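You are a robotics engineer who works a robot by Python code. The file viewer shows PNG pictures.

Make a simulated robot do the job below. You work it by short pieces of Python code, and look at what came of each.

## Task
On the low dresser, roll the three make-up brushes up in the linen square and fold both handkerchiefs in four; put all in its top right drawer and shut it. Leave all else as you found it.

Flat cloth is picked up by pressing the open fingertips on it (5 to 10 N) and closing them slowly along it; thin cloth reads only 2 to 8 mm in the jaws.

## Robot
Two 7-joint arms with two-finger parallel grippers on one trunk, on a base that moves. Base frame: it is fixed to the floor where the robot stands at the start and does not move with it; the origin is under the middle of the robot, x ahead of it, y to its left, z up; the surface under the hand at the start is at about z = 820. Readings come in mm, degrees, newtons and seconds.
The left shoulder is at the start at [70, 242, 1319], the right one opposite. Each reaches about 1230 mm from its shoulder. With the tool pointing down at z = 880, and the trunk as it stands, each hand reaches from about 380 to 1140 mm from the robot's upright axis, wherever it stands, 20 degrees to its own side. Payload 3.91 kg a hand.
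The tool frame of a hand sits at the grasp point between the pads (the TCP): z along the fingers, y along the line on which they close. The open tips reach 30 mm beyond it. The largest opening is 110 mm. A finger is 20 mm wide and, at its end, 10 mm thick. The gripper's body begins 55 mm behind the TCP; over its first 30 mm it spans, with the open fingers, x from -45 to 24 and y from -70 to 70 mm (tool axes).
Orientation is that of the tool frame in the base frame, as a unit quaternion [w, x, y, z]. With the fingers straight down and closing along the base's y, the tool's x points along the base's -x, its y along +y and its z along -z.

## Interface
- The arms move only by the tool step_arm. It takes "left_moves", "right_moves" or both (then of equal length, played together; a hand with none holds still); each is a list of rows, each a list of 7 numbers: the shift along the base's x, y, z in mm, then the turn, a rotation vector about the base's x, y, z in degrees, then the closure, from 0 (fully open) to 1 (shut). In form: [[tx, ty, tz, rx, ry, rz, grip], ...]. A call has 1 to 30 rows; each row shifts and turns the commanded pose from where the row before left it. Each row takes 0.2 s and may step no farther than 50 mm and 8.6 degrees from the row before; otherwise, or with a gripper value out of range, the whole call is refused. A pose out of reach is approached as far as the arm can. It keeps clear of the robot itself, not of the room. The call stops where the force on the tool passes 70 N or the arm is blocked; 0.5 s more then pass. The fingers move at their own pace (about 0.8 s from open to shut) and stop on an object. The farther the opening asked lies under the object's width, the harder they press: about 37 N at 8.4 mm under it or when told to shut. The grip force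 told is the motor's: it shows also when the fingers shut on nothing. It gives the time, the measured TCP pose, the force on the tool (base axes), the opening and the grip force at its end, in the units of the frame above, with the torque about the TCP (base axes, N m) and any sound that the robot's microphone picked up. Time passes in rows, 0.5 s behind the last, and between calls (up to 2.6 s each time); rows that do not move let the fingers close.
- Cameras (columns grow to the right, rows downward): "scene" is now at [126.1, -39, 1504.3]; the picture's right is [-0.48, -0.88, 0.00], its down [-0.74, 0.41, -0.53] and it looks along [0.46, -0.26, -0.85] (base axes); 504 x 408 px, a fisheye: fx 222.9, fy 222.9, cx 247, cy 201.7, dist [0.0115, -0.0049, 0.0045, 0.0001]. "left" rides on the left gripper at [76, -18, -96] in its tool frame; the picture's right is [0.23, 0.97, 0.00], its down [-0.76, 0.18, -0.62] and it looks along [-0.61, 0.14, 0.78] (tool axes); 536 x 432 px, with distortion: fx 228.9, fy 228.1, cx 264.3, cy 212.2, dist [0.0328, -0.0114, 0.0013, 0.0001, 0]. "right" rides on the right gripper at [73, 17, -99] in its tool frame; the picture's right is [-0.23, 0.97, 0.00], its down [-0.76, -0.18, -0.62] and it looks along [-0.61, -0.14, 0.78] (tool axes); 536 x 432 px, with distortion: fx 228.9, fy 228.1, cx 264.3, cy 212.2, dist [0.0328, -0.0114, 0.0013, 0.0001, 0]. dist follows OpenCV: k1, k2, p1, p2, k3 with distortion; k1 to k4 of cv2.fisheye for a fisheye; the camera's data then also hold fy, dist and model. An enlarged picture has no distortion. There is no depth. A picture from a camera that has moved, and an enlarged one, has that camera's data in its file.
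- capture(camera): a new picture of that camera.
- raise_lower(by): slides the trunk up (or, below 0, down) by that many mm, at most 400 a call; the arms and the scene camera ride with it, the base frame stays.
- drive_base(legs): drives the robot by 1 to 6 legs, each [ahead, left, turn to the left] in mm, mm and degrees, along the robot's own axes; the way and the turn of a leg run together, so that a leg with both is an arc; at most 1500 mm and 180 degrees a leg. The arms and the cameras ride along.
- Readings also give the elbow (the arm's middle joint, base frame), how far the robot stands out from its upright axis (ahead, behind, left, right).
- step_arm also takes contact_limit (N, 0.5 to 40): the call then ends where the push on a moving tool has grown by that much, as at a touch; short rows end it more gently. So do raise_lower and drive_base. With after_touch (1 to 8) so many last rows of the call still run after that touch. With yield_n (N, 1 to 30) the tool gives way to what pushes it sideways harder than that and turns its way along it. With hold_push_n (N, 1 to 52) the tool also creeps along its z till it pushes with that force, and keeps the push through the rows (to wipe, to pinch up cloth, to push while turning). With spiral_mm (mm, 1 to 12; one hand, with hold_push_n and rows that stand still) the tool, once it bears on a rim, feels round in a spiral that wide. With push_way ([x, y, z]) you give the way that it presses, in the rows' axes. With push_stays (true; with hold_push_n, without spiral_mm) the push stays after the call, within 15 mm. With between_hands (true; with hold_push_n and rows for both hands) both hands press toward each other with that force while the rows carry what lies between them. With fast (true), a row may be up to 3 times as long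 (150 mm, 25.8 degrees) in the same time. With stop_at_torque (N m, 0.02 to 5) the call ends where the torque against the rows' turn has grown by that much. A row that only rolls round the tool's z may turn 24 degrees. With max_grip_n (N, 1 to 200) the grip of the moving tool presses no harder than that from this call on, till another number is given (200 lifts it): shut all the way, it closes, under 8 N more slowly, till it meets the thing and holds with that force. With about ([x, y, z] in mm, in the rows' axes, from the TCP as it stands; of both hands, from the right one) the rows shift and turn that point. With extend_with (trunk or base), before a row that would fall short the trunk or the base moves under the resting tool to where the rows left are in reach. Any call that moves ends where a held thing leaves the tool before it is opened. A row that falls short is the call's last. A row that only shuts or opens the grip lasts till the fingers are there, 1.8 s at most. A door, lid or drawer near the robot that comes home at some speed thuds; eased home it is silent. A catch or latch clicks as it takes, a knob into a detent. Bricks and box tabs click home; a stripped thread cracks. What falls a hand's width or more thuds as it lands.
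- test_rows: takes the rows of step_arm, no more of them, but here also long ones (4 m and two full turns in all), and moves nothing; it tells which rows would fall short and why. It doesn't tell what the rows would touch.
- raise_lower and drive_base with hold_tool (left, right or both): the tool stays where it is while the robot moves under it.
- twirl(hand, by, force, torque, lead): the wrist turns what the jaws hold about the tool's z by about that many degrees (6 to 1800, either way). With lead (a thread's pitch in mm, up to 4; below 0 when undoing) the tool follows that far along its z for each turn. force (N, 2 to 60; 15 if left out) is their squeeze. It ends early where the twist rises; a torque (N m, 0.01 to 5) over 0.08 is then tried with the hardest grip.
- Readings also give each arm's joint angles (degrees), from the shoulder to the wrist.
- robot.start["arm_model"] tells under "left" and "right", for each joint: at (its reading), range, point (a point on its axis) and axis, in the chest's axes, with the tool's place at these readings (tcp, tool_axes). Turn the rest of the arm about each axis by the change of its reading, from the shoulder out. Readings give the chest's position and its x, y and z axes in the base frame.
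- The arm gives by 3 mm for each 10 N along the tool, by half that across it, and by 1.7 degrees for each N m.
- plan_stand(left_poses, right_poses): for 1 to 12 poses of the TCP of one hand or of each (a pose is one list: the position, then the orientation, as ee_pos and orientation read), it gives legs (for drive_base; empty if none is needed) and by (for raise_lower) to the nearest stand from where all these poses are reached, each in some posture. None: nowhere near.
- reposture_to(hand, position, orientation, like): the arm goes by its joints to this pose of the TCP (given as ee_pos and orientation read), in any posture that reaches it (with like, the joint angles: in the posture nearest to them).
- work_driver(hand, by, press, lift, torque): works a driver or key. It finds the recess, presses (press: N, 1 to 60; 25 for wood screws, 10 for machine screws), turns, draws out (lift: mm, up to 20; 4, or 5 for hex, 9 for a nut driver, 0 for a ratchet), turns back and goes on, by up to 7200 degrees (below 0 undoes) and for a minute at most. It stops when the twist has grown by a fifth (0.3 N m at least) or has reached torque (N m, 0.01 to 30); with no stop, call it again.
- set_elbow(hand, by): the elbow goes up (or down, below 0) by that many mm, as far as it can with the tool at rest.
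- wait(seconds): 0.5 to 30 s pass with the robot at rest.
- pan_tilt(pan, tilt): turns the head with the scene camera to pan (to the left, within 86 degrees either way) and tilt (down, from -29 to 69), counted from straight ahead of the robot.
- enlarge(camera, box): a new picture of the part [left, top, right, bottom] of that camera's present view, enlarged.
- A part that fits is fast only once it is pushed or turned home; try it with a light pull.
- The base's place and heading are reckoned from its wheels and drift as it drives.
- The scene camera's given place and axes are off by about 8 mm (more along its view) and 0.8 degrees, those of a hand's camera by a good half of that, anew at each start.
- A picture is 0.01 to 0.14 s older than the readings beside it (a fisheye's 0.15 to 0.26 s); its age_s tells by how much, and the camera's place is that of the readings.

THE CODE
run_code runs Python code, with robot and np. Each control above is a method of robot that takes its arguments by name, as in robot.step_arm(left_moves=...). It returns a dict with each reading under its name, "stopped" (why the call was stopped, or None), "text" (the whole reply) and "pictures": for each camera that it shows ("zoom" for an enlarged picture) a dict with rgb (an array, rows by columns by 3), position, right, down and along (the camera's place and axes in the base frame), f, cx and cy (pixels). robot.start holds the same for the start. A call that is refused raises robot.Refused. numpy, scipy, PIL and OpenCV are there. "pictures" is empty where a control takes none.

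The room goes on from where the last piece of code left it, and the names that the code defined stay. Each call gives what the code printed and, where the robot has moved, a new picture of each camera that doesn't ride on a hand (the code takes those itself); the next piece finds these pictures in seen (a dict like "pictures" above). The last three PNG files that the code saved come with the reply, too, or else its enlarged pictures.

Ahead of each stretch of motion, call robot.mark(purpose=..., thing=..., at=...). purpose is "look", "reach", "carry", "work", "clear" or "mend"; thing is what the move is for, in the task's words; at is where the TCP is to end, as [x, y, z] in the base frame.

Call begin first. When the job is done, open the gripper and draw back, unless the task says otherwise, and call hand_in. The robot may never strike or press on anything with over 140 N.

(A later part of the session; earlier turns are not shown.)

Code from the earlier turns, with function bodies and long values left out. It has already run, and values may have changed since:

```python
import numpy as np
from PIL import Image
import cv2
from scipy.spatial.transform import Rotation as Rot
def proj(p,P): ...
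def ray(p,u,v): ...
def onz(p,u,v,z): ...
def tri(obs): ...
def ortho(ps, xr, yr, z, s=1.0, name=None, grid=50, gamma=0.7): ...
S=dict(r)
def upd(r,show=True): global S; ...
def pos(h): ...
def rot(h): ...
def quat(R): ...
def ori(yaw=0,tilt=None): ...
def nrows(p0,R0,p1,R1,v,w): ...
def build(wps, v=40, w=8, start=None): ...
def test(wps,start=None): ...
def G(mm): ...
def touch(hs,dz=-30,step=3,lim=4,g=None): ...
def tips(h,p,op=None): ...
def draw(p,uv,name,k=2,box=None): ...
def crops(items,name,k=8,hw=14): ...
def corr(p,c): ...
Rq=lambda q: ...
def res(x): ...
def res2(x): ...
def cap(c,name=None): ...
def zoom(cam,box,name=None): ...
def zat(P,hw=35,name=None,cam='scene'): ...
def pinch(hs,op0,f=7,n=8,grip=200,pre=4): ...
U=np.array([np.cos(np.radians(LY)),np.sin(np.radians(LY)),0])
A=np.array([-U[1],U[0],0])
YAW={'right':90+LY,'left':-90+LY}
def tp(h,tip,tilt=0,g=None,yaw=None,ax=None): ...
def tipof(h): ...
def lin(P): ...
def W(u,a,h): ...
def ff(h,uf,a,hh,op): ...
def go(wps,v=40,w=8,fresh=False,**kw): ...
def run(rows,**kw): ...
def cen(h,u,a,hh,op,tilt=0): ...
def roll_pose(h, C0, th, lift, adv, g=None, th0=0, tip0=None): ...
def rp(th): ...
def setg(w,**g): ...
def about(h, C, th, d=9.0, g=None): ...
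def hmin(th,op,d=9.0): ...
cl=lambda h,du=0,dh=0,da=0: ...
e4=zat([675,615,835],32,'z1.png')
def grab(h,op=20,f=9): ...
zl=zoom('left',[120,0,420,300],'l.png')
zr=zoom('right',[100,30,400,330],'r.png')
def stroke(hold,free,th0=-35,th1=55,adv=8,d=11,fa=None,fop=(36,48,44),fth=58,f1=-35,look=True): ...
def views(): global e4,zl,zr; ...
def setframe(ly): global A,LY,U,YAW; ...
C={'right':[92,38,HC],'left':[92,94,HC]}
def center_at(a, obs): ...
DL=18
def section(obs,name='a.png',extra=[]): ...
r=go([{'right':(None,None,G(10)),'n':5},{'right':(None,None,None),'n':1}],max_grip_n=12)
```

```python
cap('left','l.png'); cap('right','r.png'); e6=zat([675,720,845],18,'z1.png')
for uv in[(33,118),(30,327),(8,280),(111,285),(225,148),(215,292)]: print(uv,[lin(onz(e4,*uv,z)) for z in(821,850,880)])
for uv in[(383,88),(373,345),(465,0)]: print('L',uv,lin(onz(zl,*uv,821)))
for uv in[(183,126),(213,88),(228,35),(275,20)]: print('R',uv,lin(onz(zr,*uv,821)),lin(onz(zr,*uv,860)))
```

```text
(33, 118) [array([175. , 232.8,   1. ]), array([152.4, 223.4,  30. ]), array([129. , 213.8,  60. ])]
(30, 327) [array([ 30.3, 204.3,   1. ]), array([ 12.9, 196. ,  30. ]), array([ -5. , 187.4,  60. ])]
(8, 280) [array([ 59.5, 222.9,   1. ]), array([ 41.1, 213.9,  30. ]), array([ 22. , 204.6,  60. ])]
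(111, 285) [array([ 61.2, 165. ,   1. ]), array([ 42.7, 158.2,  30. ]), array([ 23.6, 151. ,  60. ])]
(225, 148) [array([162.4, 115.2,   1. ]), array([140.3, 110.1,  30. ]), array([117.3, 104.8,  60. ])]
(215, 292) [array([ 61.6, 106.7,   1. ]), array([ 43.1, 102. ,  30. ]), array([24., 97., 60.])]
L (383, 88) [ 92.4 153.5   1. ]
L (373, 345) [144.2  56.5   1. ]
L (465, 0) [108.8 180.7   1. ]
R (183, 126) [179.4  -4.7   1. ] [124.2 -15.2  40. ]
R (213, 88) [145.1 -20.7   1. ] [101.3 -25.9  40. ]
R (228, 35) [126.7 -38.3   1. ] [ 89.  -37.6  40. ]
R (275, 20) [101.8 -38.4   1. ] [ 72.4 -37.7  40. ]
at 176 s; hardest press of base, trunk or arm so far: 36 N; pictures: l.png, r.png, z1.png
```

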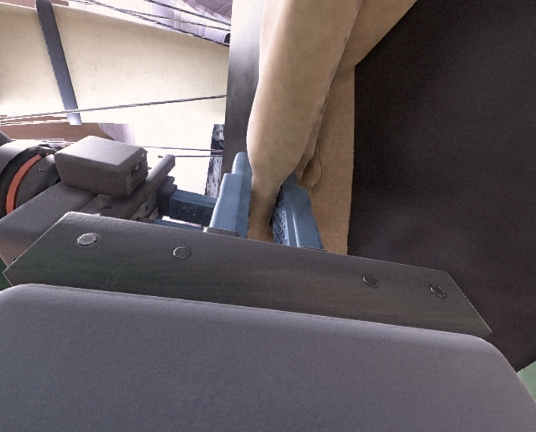

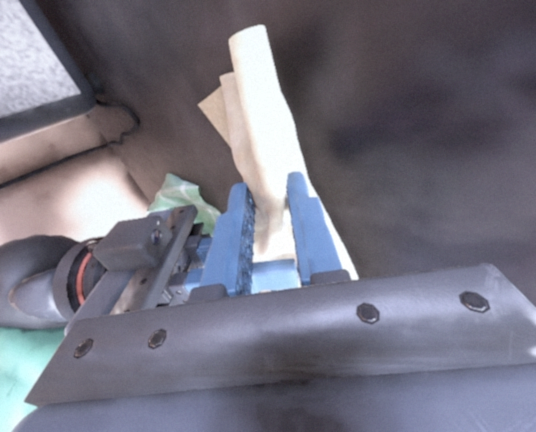

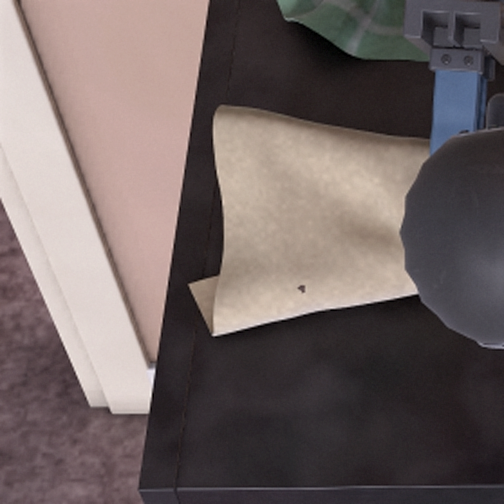

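```python
robot.mark(purpose='mend',thing='linen square',at=[730,660,905])
r=go([{'left':about('left',cl('left'),56,DL,34),'n':4},{'left':about('left',cl('left'),56,DL-6,46),'n':2},{'left':about('left',cl('left',0,0,10),56,-20,54),'v':9},{'left':about('left',cl('left',0,0,55),44,-50,70),'v':20}])
views(); cap('left','l.png')
```

```text
t 177.2 stopped: stopped in row 6 (right hand): the held thing left the tool; the commanded pose is now the measured one
  left [705.0, 617.4, 875.8] [-0.359, 0.677, 0.567, -0.302] F [0.3, 0.4, 0.0] open 45.6 gf 0.1
  right [667.8, 572.3, 877.4] [0.209, -0.609, 0.723, -0.248] F [-0.3, -0.3, -0.5] open 10.1 gf 0.1
   ["left joints allow a turn about the tool's z of: [120.0, -230.0]", 'hardest press of base, trunk or arm so far: 36 N', 'stops so far: 4', 'stopped in row 6 (right hand): the held thing left the tool; the commanded pose is now the measured one']
at 178 s; hardest press of base, trunk or arm so far: 36 N; pictures: scene, r.png, z1.png, l.png
```

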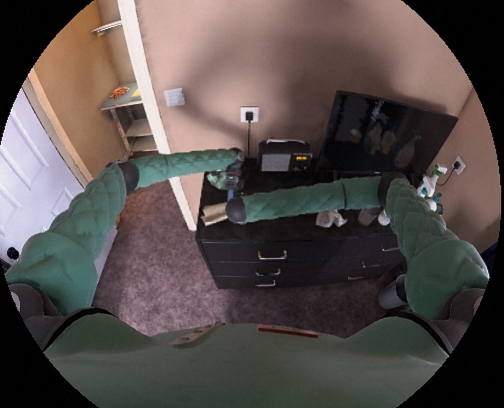

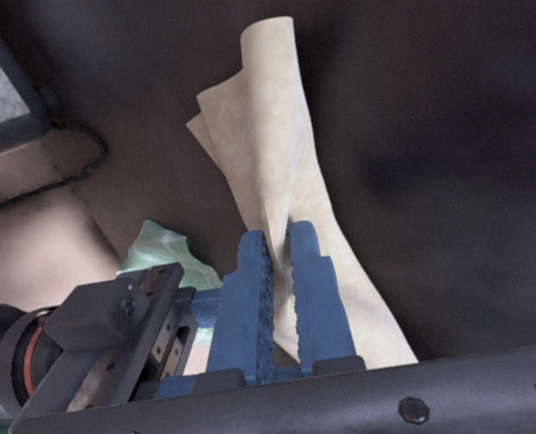

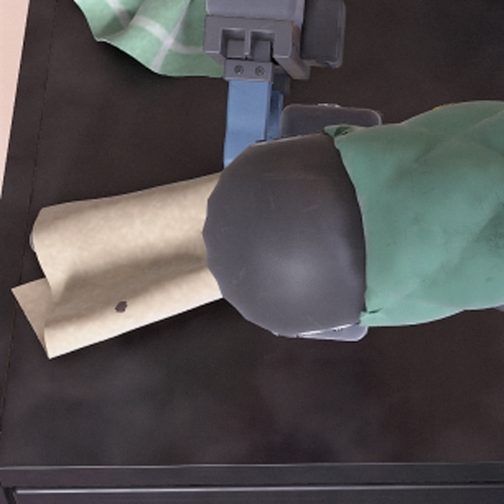

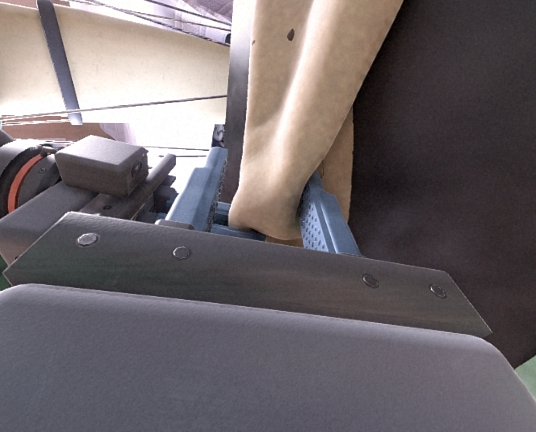

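```python
r=go([{'right':about('right',cl('right'),-38,10,30),'left':about('left',cl('left'),56,4,46),'n':3},
      {'right':about('right',cl('right'),-38,-20,40),'left':about('left',cl('left',0,0,5),54,-25,54),'v':9},
      {'right':tp('right',W(70,-40,85),-5,G(60)),'left':tp('left',W(110,200,90),10,G(60)),'v':25}],fresh=True)
cap('left','l.png'); cap('right','r.png'); e4=zat([660,615,835],34); a=ortho([e4],(540,830),(440,800),832,s=2.5,name='z1.png',grid=20)
```

```text
t 182.0 stopped: None
  left [728.9, 725.0, 941.1] [-0.067, 0.764, 0.639, -0.057] F [0.6, 0.1, -0.2] open 58.9 gf 0.0
  right [640.5, 496.4, 935.9] [0.027, -0.642, 0.765, -0.035] F [-0.1, -0.5, 0.2] open 60.1 gf 0.1
   ["left joints allow a turn about the tool's z of: [130.0, -210.0]", "right joints allow a turn about the tool's z of: [240.0, -180.0]", 'hardest press of base, trunk or arm so far: 36 N', 'stops so far: 4']
at 182 s; hardest press of base, trunk or arm so far: 36 N; pictures: scene, l.png, r.png, z1.png
```

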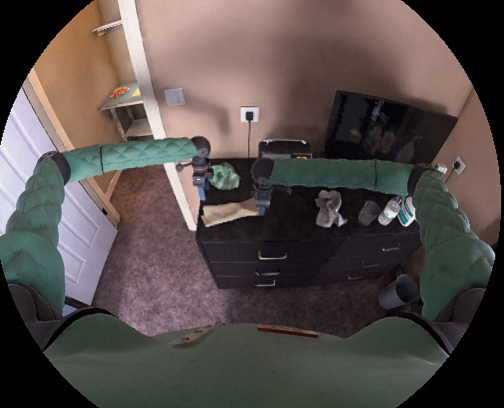

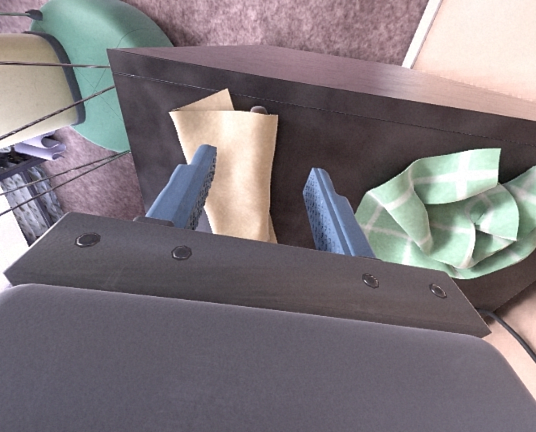

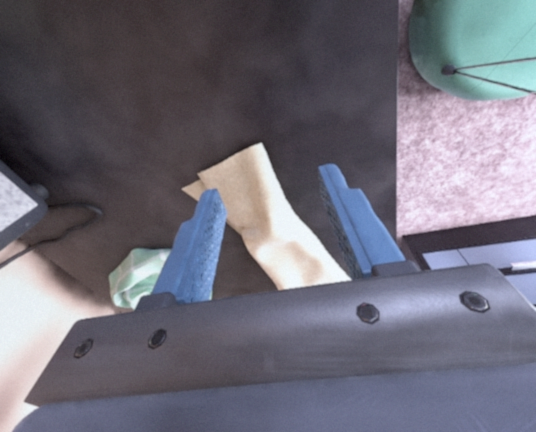

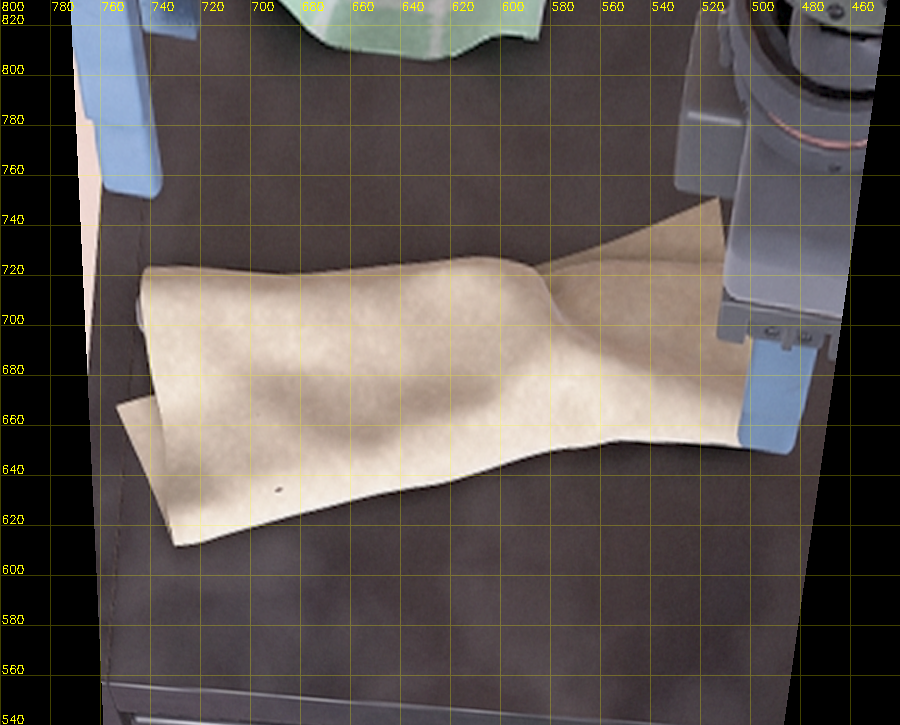

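```python
zl=zoom('left',[150,60,310,220],'l.png'); zr=zoom('right',[160,110,370,320],'r.png')
a=ortho([zl],(590,750),(660,790),822,s=5,name='o1.png',grid=10)
```

```text
at 182 s; hardest press of base, trunk or arm so far: 36 N; pictures: l.png, r.png, o1.png
```

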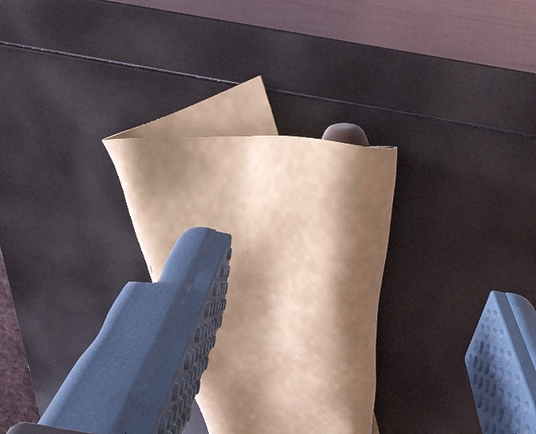

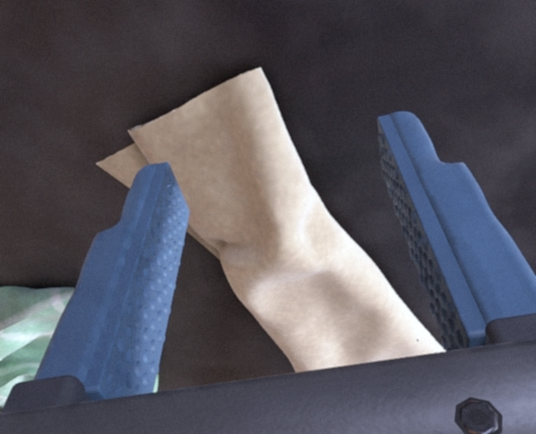

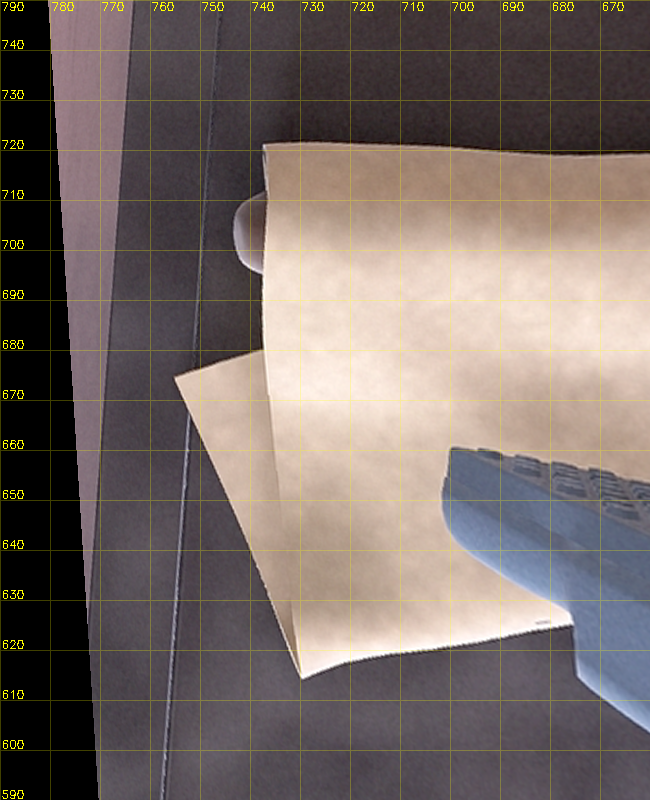

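```python
def dn(h,x,y,hh,yaw,op=None,tilt=None):
    R=ori(yaw,tilt); return (np.array([x,y,820+hh])-R.apply([0,0,30.]),R,None if op is None else G(op))
robot.mark(purpose='mend',thing='linen square',at=[656,747,851])
r=go([{'left':dn('left',657,747,18,-84,22),'v':25},{'left':dn('left',656,746.5,2.5,-84,22),'v':6}],show=False)
zl=zoom('left',[190,90,350,250],'o1.png')
r=pinch(['left'],22,n=6,pre=3)
zl=zoom('left',[190,90,350,250],'l.png')
```

```text
t 187.5 stopped: None
  left [655.9, 746.2, 851.2] [0.001, 0.669, 0.743, 0.001] F [-1.6, 0.3, 9.5] open 0.0 gf 28.9
  right [640.9, 496.7, 935.4] [0.027, -0.642, 0.765, -0.035] F [0.0, -0.8, 0.0] open 60.1 gf 0.0
   ["left joints allow a turn about the tool's z of: [170.0, -250.0]", 'hardest press of base, trunk or arm so far: 36 N', 'stops so far: 4']
at 188 s; hardest press of base, trunk or arm so far: 36 N; pictures: scene, o1.png, l.png
```

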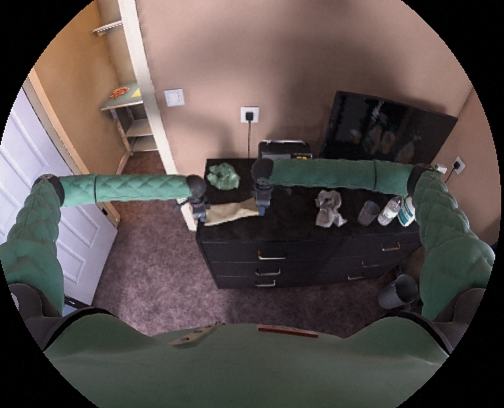

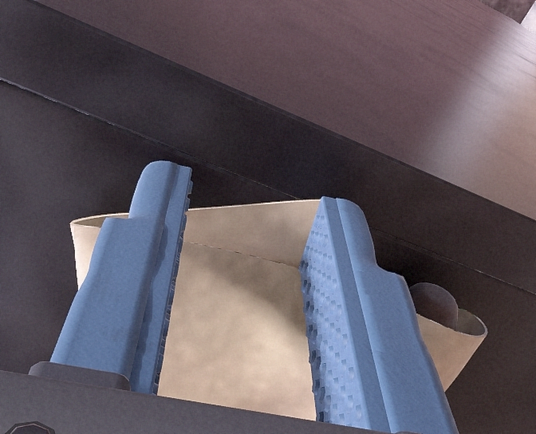

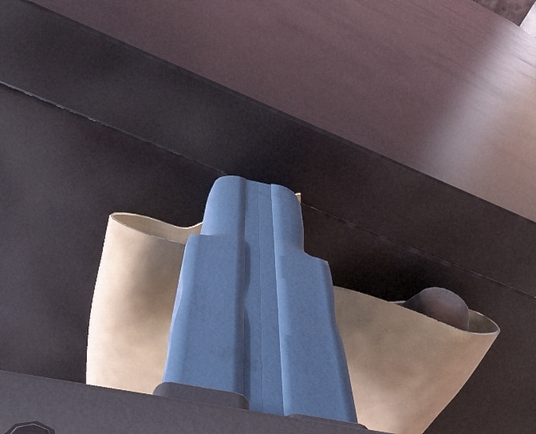

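```python
r=go([{'left':dn('left',652,748,10,-84),'v':5},{'left':dn('left',640,750,24,-84),'v':8}],fresh=True)
zl=zoom('left',[170,70,370,270],'l.png'); e6=zat([665,720,845],18,'z1.png')
```

```text
t 189.5 stopped: None
  left [640.6, 750.4, 870.1] [-0.001, 0.669, 0.743, 0.0] F [0.2, 0.3, -0.3] open 0.0 gf 28.4
  right [641.1, 496.9, 935.3] [0.027, -0.642, 0.765, -0.035] F [0.2, -0.7, 0.1] open 60.1 gf 0.0
   ["left joints allow a turn about the tool's z of: [170.0, -190.0]", 'hardest press of base, trunk or arm so far: 36 N', 'stops so far: 4']
at 190 s; hardest press of base, trunk or arm so far: 36 N; pictures: scene, l.png, z1.png
```

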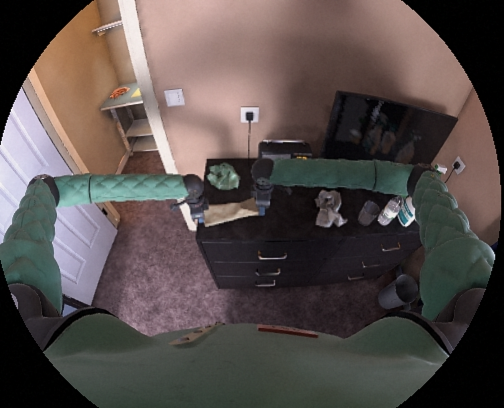

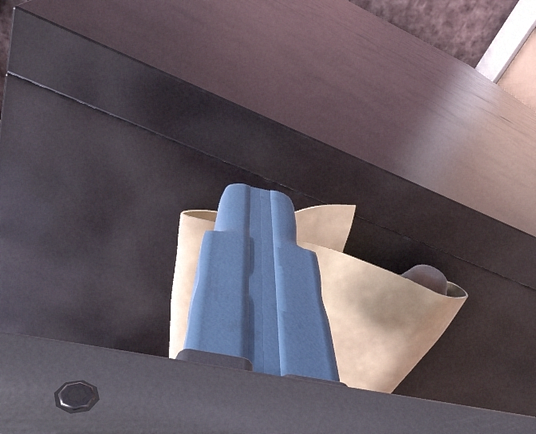

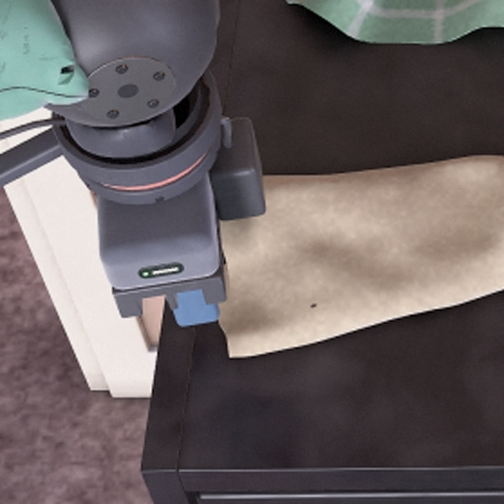

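```python
r=go([{'left':dn('left',650,724,20,-84,36),'right':dn('right',600,400,130,70,60),'v':30},{'left':dn('left',651,722,4,-84,36),'right':dn('right',570,300,160,60,60),'v':35,'n':3}],show=False)
r=pinch(['left'],36,n=7,pre=4)
zl=zoom('left',[170,70,370,270],'l.png')
```

```text
t 196.6 stopped: None
  left [651.6, 720.7, 851.8] [-0.001, 0.668, 0.744, 0.002] F [1.4, -0.3, 5.1] open 2.3 gf 37.2
  right [571.5, 299.2, 1010.6] [0.002, -0.501, 0.866, -0.001] F [-0.1, -1.0, 0.2] open 60.1 gf 0.1
   ["left joints allow a turn about the tool's z of: [170.0, -250.0]", 'hardest press of base, trunk or arm so far: 36 N', 'stops so far: 4']
at 197 s; hardest press of base, trunk or arm so far: 36 N; pictures: scene, l.png
```

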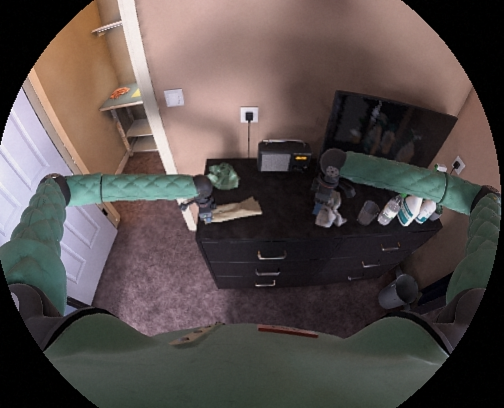

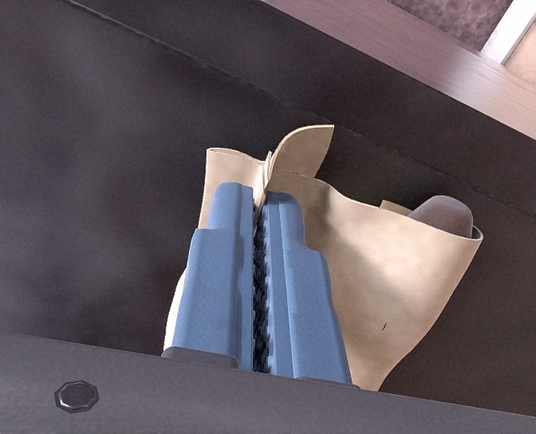

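```python
r=go([{'left':dn('left',655,715,20,-84),'v':7},{'left':dn('left',668,695,60,-86),'v':10},{'left':dn('left',685,660,110,-88),'v':12}],fresh=True)
cap('left','l.png'); cap('right','r.png'); e6=zat([680,620,880],36,'z1.png')
```

```text
t 200.6 stopped: None
  left [684.4, 661.7, 956.8] [-0.003, 0.696, 0.718, -0.001] F [0.2, 0.3, -0.5] open 2.3 gf 36.9
  right [571.6, 299.1, 1010.5] [0.002, -0.501, 0.866, 0.0] F [-0.3, -0.9, 0.1] open 60.1 gf 0.1
   ["left joints allow a turn about the tool's z of: [160.0, -190.0]", 'hardest press of base, trunk or arm so far: 36 N', 'stops so far: 4']
at 201 s; hardest press of base, trunk or arm so far: 36 N; pictures: scene, l.png, r.png, z1.png
```

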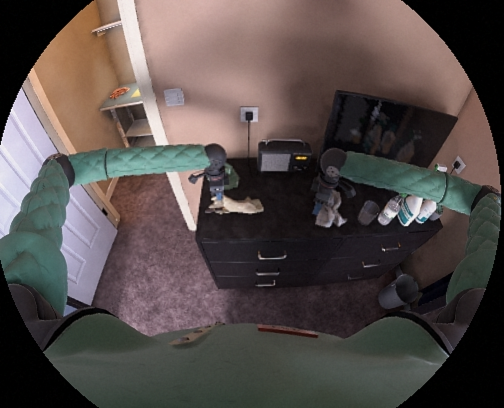

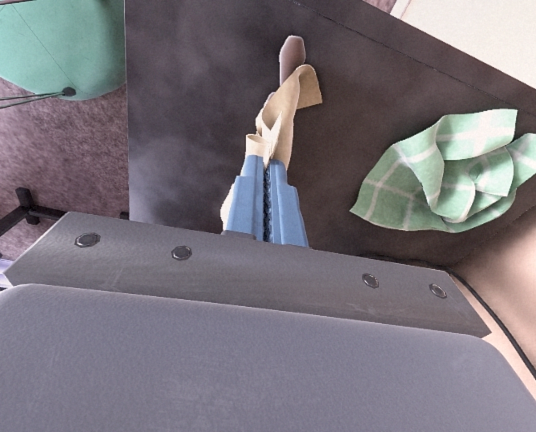

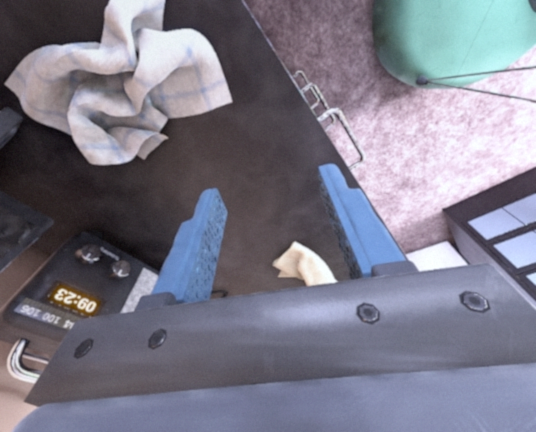

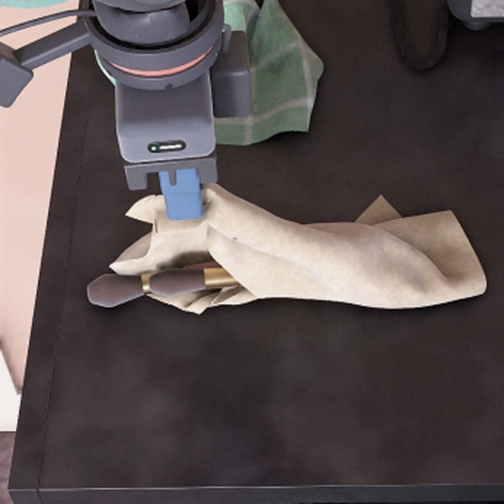

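```python
zl=zoom('left',[200,20,360,180],'l.png'); e6=zat([680,640,860],24,'z1.png'); zr=zoom('right',[250,220,350,320],'r.png')
```

```text
at 201 s; hardest press of base, trunk or arm so far: 36 N; pictures: l.png, z1.png, r.png
```

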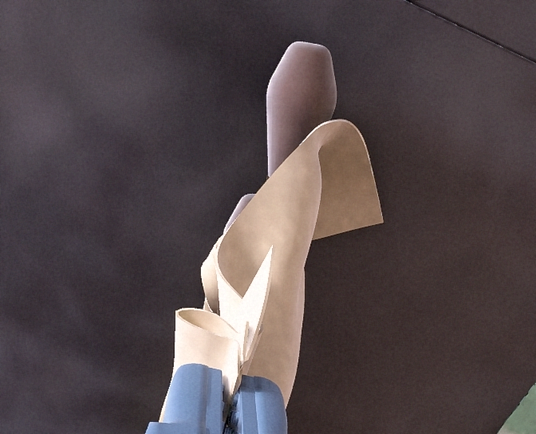

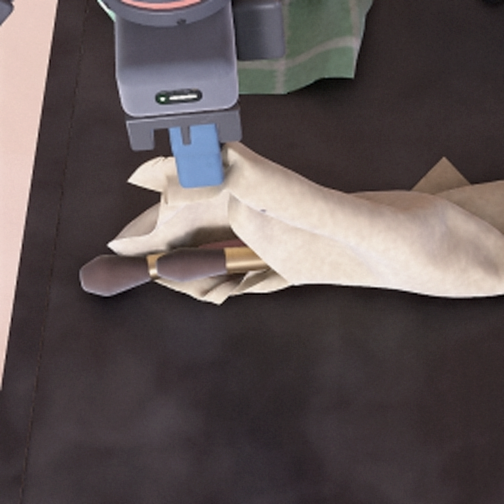

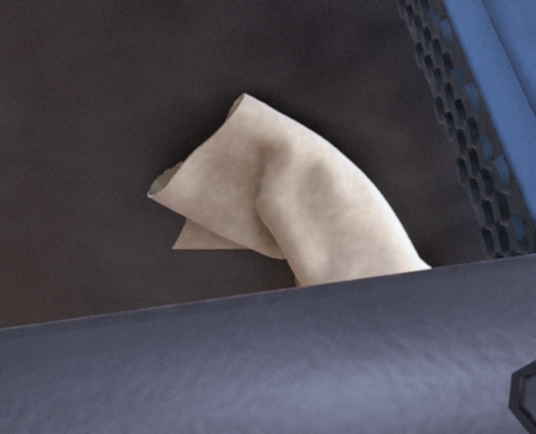

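```python
for n,ob in dict(pinktip=[(zl,308,45),(e6,81,276)],tip2=[(zl,248,197),(e6,158,266)],corner1=[(zl,272,244),(e6,128,181)],corner2=[(zl,383,222),(e6,108,246)],corner2b=[(zl,383,222),(e6,220,304)],tailR=[(zr,173,248),(e6,445,157)]).items():
    X,e=tri(ob); print(n,X-[0,0,820],np.array(e))
```

```text
pinktip [691.  730.4  16. ] [0.3 0.3]
tip2 [684.8 690.6  28.2] [0.3 0.3]
corner1 [686.3 696.2  97. ] [0.3 0.3]
corner2 [720.9 705.9  14.9] [15.5 15.5]
corner2b [ 771.5  670.9 -134.4] [2. 2.]
tailR [762.6 538.7   4.5] [1.8 1.8]
at 201 s; hardest press of base, trunk or arm so far: 36 N; pictures: none, as the robot has not moved
```

```python
r=go([{'left':dn('left',715,620,150,-88),'v':10},{'left':dn('left',740,585,185,-88),'v':10}])
cap('left','l.png'); zr=zoom('right',[230,190,370,330],'r.png'); e6=zat([700,620,900],36,'z1.png')
```

```text
t 203.5 stopped: None
  left [739.7, 586.4, 1031.5] [-0.003, 0.696, 0.718, -0.001] F [0.0, 0.1, -0.5] open 2.3 gf 37.1
  right [571.7, 299.0, 1010.3] [0.002, -0.501, 0.866, 0.0] F [-0.1, -1.0, 0.2] open 60.1 gf 0.0
   ["left joints allow a turn about the tool's z of: [160.0, -190.0]", 'hardest press of base, trunk or arm so far: 36 N', 'stops so far: 4']
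at 204 s; hardest press of base, trunk or arm so far: 36 N; pictures: scene, l.png, r.png, z1.png
```

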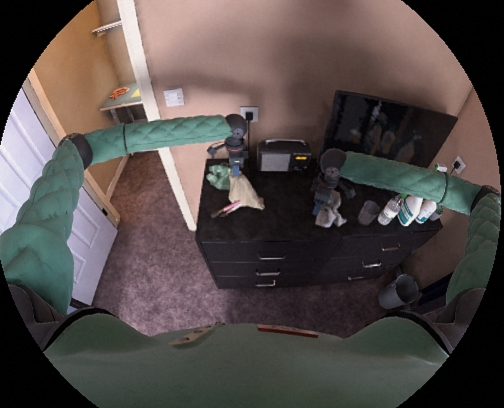

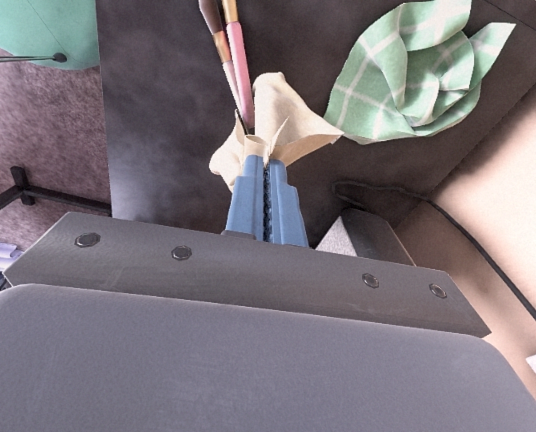

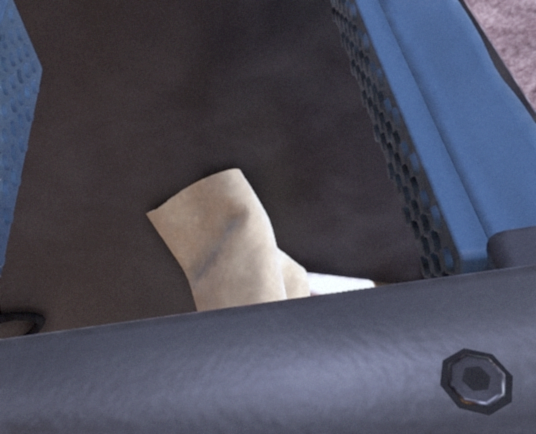

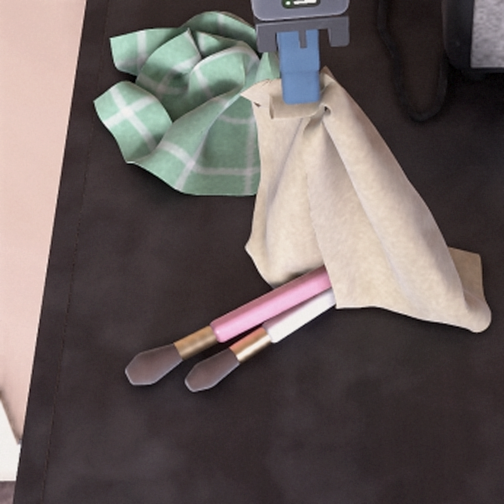

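```python
r=go([{'left':dn('left',750,545,215,-88),'v':9},{'left':dn('left',750,510,240,-88),'v':9}])
cap('left','l.png'); zr=zoom('right',[230,190,370,330],'r.png'); e6=zat([700,570,900],38,'z1.png')
```

```text
t 207.2 stopped: None
  left [749.5, 511.8, 1086.3] [-0.003, 0.695, 0.719, -0.001] F [0.1, 0.2, -0.3] open 2.3 gf 36.8
  right [571.6, 299.0, 1010.4] [0.002, -0.501, 0.866, 0.0] F [-0.3, -1.1, 0.2] open 60.1 gf 0.0
   ["left joints allow a turn about the tool's z of: [160.0, -200.0]", 'hardest press of base, trunk or arm so far: 36 N', 'stops so far: 4']
at 208 s; hardest press of base, trunk or arm so far: 36 N; pictures: scene, l.png, r.png, z1.png
```

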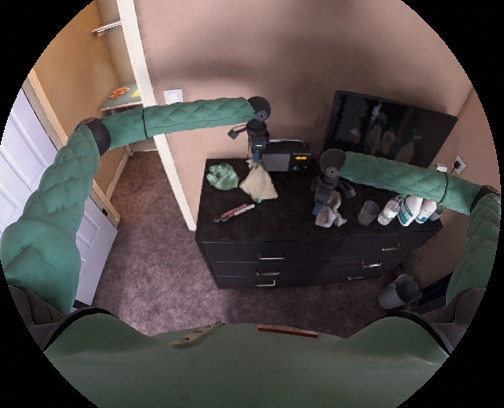

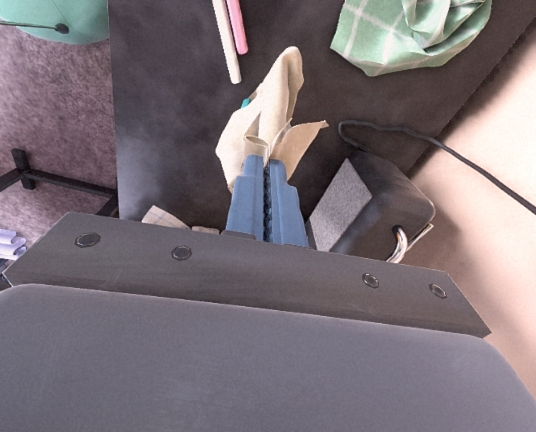

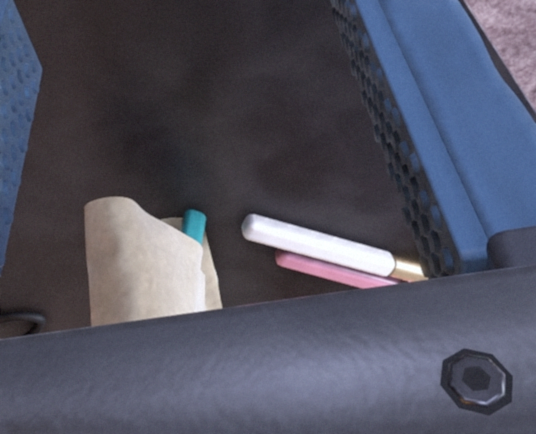

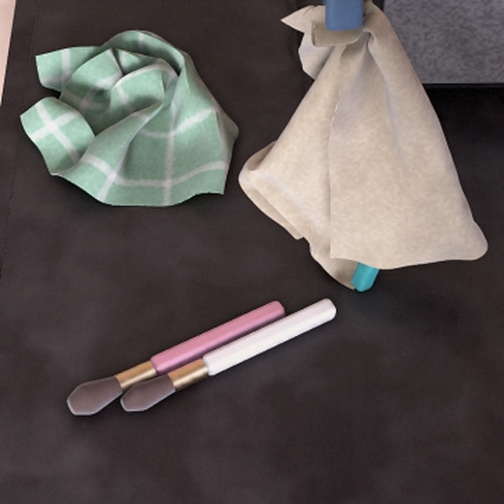

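```python
print(tri([(zr,196,214),(e6,362,287)]))
r=go([{'left':dn('left',762,580,225,-88),'v':11},{'left':dn('left',770,650,190,-88),'v':11},{'left':dn('left',772,700,160,-88),'v':10}])
cap('left','l.png'); zr=zoom('right',[230,190,370,330],'r.png'); e6=zat([720,630,880],38,'z1.png')
```

```text
(array([728. , 494.7, 825.7]), [1.3232724489554208, 1.3232724489555412])
t 212.8 stopped: None
  left [771.7, 702.8, 1007.1] [-0.002, 0.696, 0.718, -0.001] F [0.0, 0.0, -0.3] open 2.3 gf 37.1
  right [571.6, 299.4, 1010.6] [0.002, -0.501, 0.866, 0.0] F [-0.5, -0.8, 0.0] open 60.1 gf 0.0
   ["left joints allow a turn about the tool's z of: [150.0, -200.0]", 'hardest press of base, trunk or arm so far: 36 N', 'stops so far: 4']
at 213 s; hardest press of base, trunk or arm so far: 36 N; pictures: scene, l.png, r.png, z1.png
```

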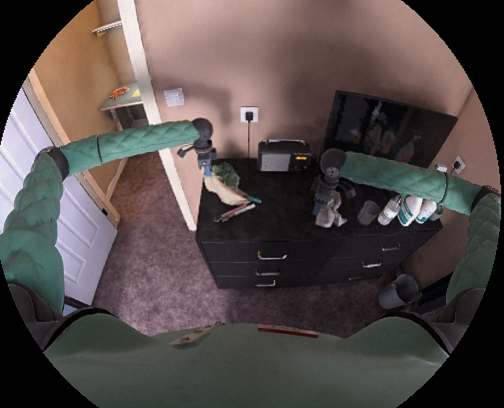

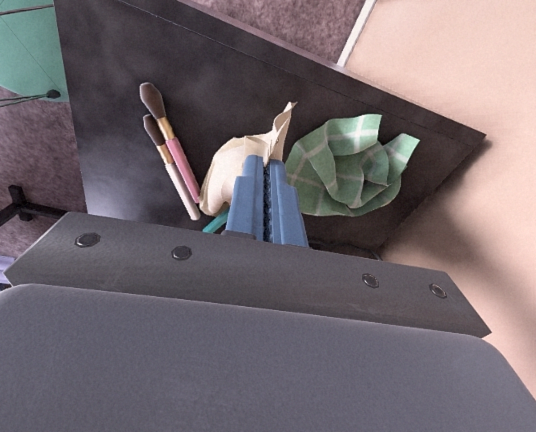

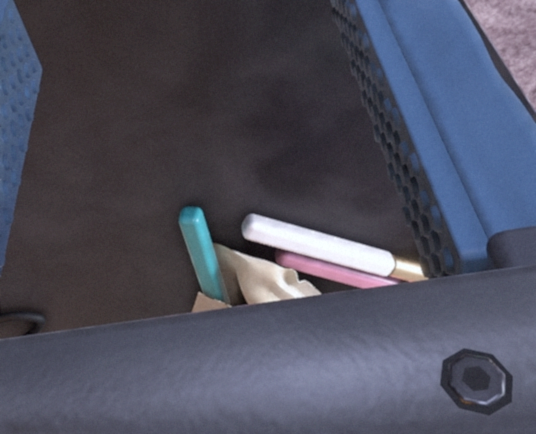

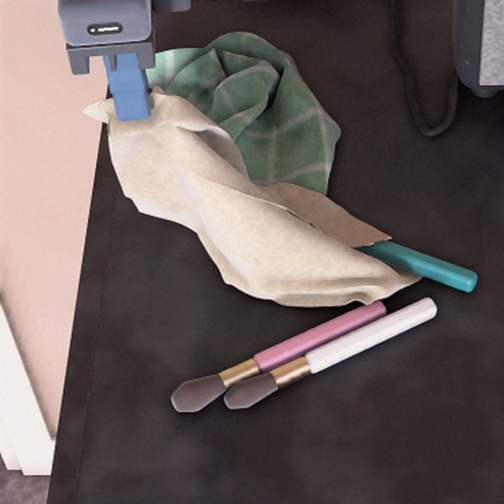

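```python
r=go([{'left':dn('left',765,760,185,-88),'v':14},{'left':dn('left',745,790,260,-88),'v':16},{'left':dn('left',715,780,340,-88),'v':22}])
cap('left','l.png'); e6=zat([715,700,950],50,'z1.png')
```

```text
t 216.9 stopped: None
  left [714.9, 782.4, 1187.4] [-0.002, 0.696, 0.718, -0.001] F [-0.1, 0.0, -0.5] open 2.3 gf 36.7
  right [571.1, 299.7, 1010.6] [0.002, -0.501, 0.866, -0.001] F [0.2, -0.5, 0.0] open 60.1 gf 0.0
   ["left joints allow a turn about the tool's z of: [150.0, -190.0]", 'hardest press of base, trunk or arm so far: 36 N', 'stops so far: 4']
at 217 s; hardest press of base, trunk or arm so far: 36 N; pictures: scene, l.png, z1.png
```

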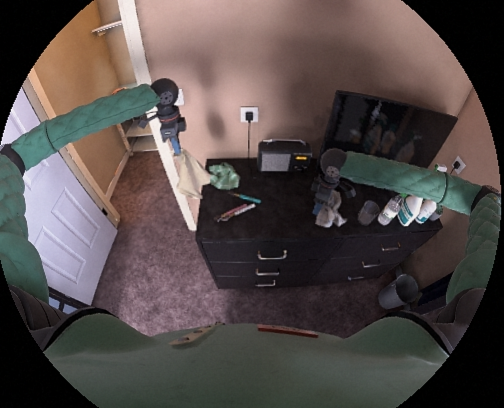

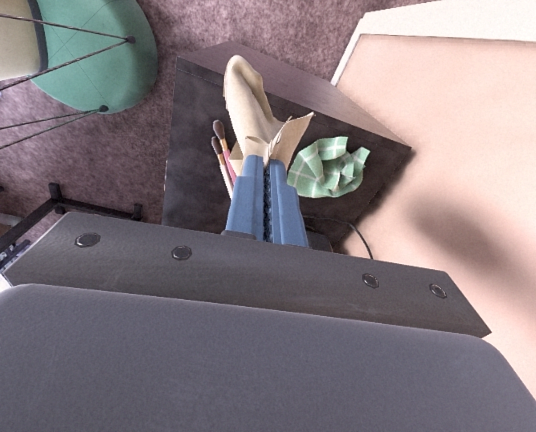

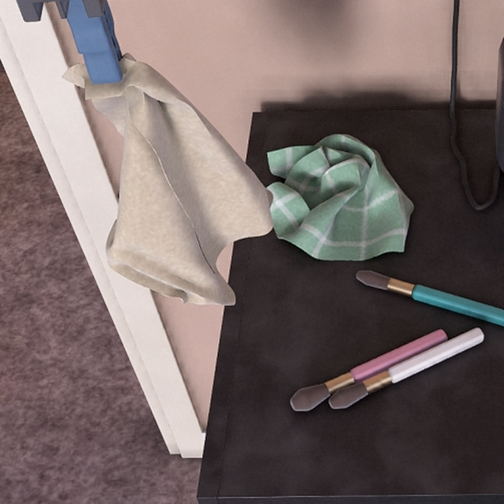

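```python
setframe(-5.0)
def side(h,P,tl,op=None,yaw=None):
    # fingers lean toward the other hand by tl degrees from straight down; P is the fingertip point
    y=YAW[h] if yaw is None else yaw; R0=ori(y); R=R0*Rot.from_euler('y',-tl,degrees=True)
    return (np.array(P,float)-R.apply([0,0,30.]),R,None if op is None else G(op))
print(side('right',[0,0,0],70)[1].apply(np.eye(3)))
w=[{'left':dn('left',690,700,400,-92),'right':side('right',[600,300,1000],25,60),'v':30},{'left':dn('left',640,520,430,-95),'right':side('right',[625,350,1000],70,60),'v':30}]
test(w); r=go(w); print(r['right_elbow'],r['left_elbow'],r['right_joint angles'])
cap('left','l.png'); cap('right','r.png'); e6=zat([640,520,1100],45,'z1.png')
```

```text
[[-0.  -0.3 -0.9]
 [-1.   0.1  0. ]
 [ 0.1  0.9 -0.3]]
every row is in reach
t 222.8 stopped: None
  left [639.8, 522.9, 1276.6] [-0.001, 0.738, 0.674, -0.002] F [-0.2, 0.2, -0.4] open 2.3 gf 36.9
  right [624.0, 320.7, 1010.7] [0.422, -0.553, 0.605, 0.387] F [0.4, -0.2, -0.9] open 60.1 gf 0.2
   ["left joints allow a turn about the tool's z of: [160.0, -180.0]", "right joints allow a turn about the tool's z of: [280.0, -90.0]", 'hardest press of base, trunk or arm so far: 36 N', 'stops so far: 4']
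[196.0, -111.0, 1231.0] [593.0, 1027.0, 1451.0] [44.0, 61.6, -70.1, 104.2, 140.6, -46.0, -92.5]
at 223 s; hardest press of base, trunk or arm so far: 36 N; pictures: scene, l.png, r.png, z1.png
```

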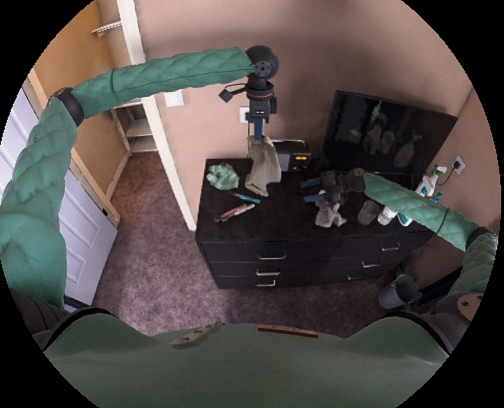

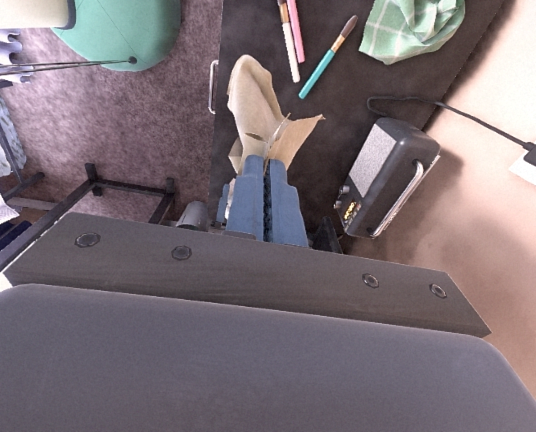

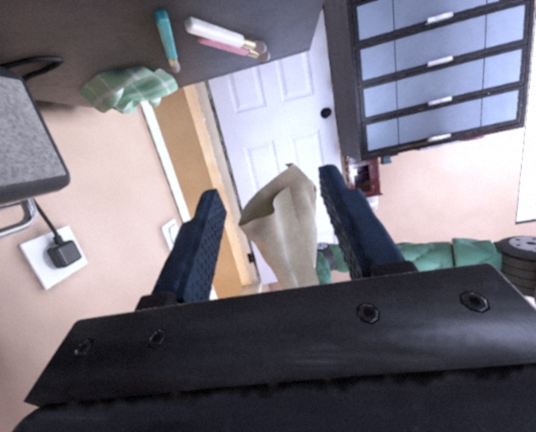

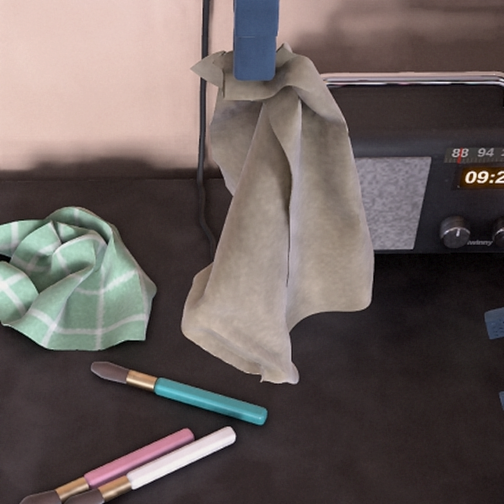

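```python
zr=zoom('right',[205,150,355,300],'r.png'); zl=zoom('left',[200,40,350,190],'l.png'); e6=zat([640,510,1030],24,'z1.png')
```

```text
at 226 s; hardest press of base, trunk or arm so far: 36 N; pictures: r.png, l.png, z1.png
```

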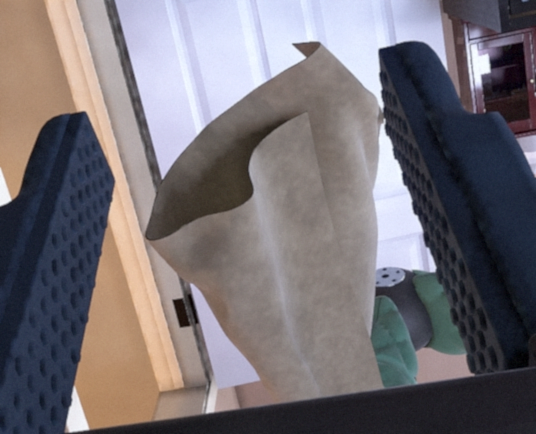

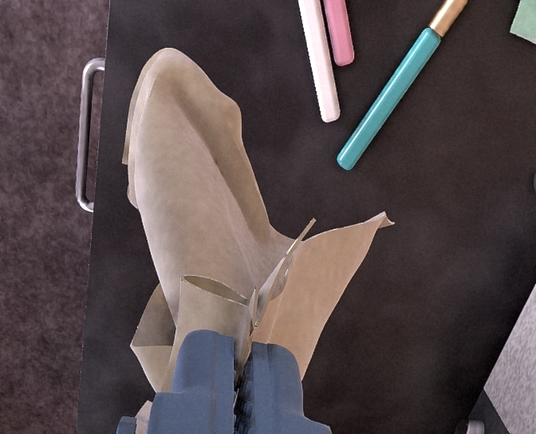

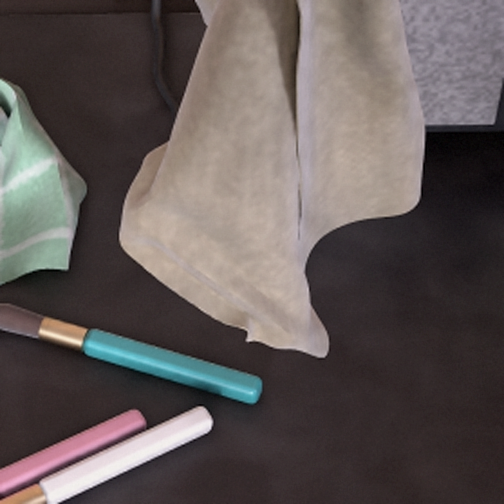

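```python
def epi(p,uv,q,zs):
    return [(z,proj(q,onz(p,*uv,z)).round()) for z in zs]
print(tri([(zr,308,113),(zl,130,347)]),tri([(zr,308,113),(e6,300,290)]))
print('F-right',tri([(zr,292,44),(e6,248,341)]),tri([(zr,318,43),(e6,325,357)]))
print('fold',tri([(zr,147,237),(e6,415,205)]))
X=np.array([onz(zr,308,113,z) for z in np.arange(970,1060,10)]); print(X)
draw(e6,proj(e6,X),'a.png',2); draw(zl,proj(zl,X),'b.png',2)
```

```text
(array([ 605.3,  410.7, 1018.7]), [12.207045104699988, 12.207045104700224]) (array([ 622.5,  493.2, 1035.6]), [2.915304848114069, 2.9153048481140758])
F-right (array([ 623.7,  513.3, 1006.6]), [5.099012878046244, 5.099012878046287]) (array([ 611.7,  482.5, 1005.2]), [3.717859764521939, 3.7178597645220335])
fold (array([ 673.6,  430.3, 1043.9]), [17.284612447162758, 17.284612447162925])
[[ 600.1  209.4  970. ]
 [ 603.7  251.3  980. ]
 [ 607.4  293.3  990. ]
 [ 611.   335.2 1000. ]
 [ 614.6  377.1 1010. ]
 [ 618.3  419.1 1020. ]
 [ 621.9  461.  1030. ]
 [ 625.5  503.  1040. ]
 [ 629.2  544.9 1050. ]]
at 226 s; hardest press of base, trunk or arm so far: 36 N; pictures: a.png, b.png
```

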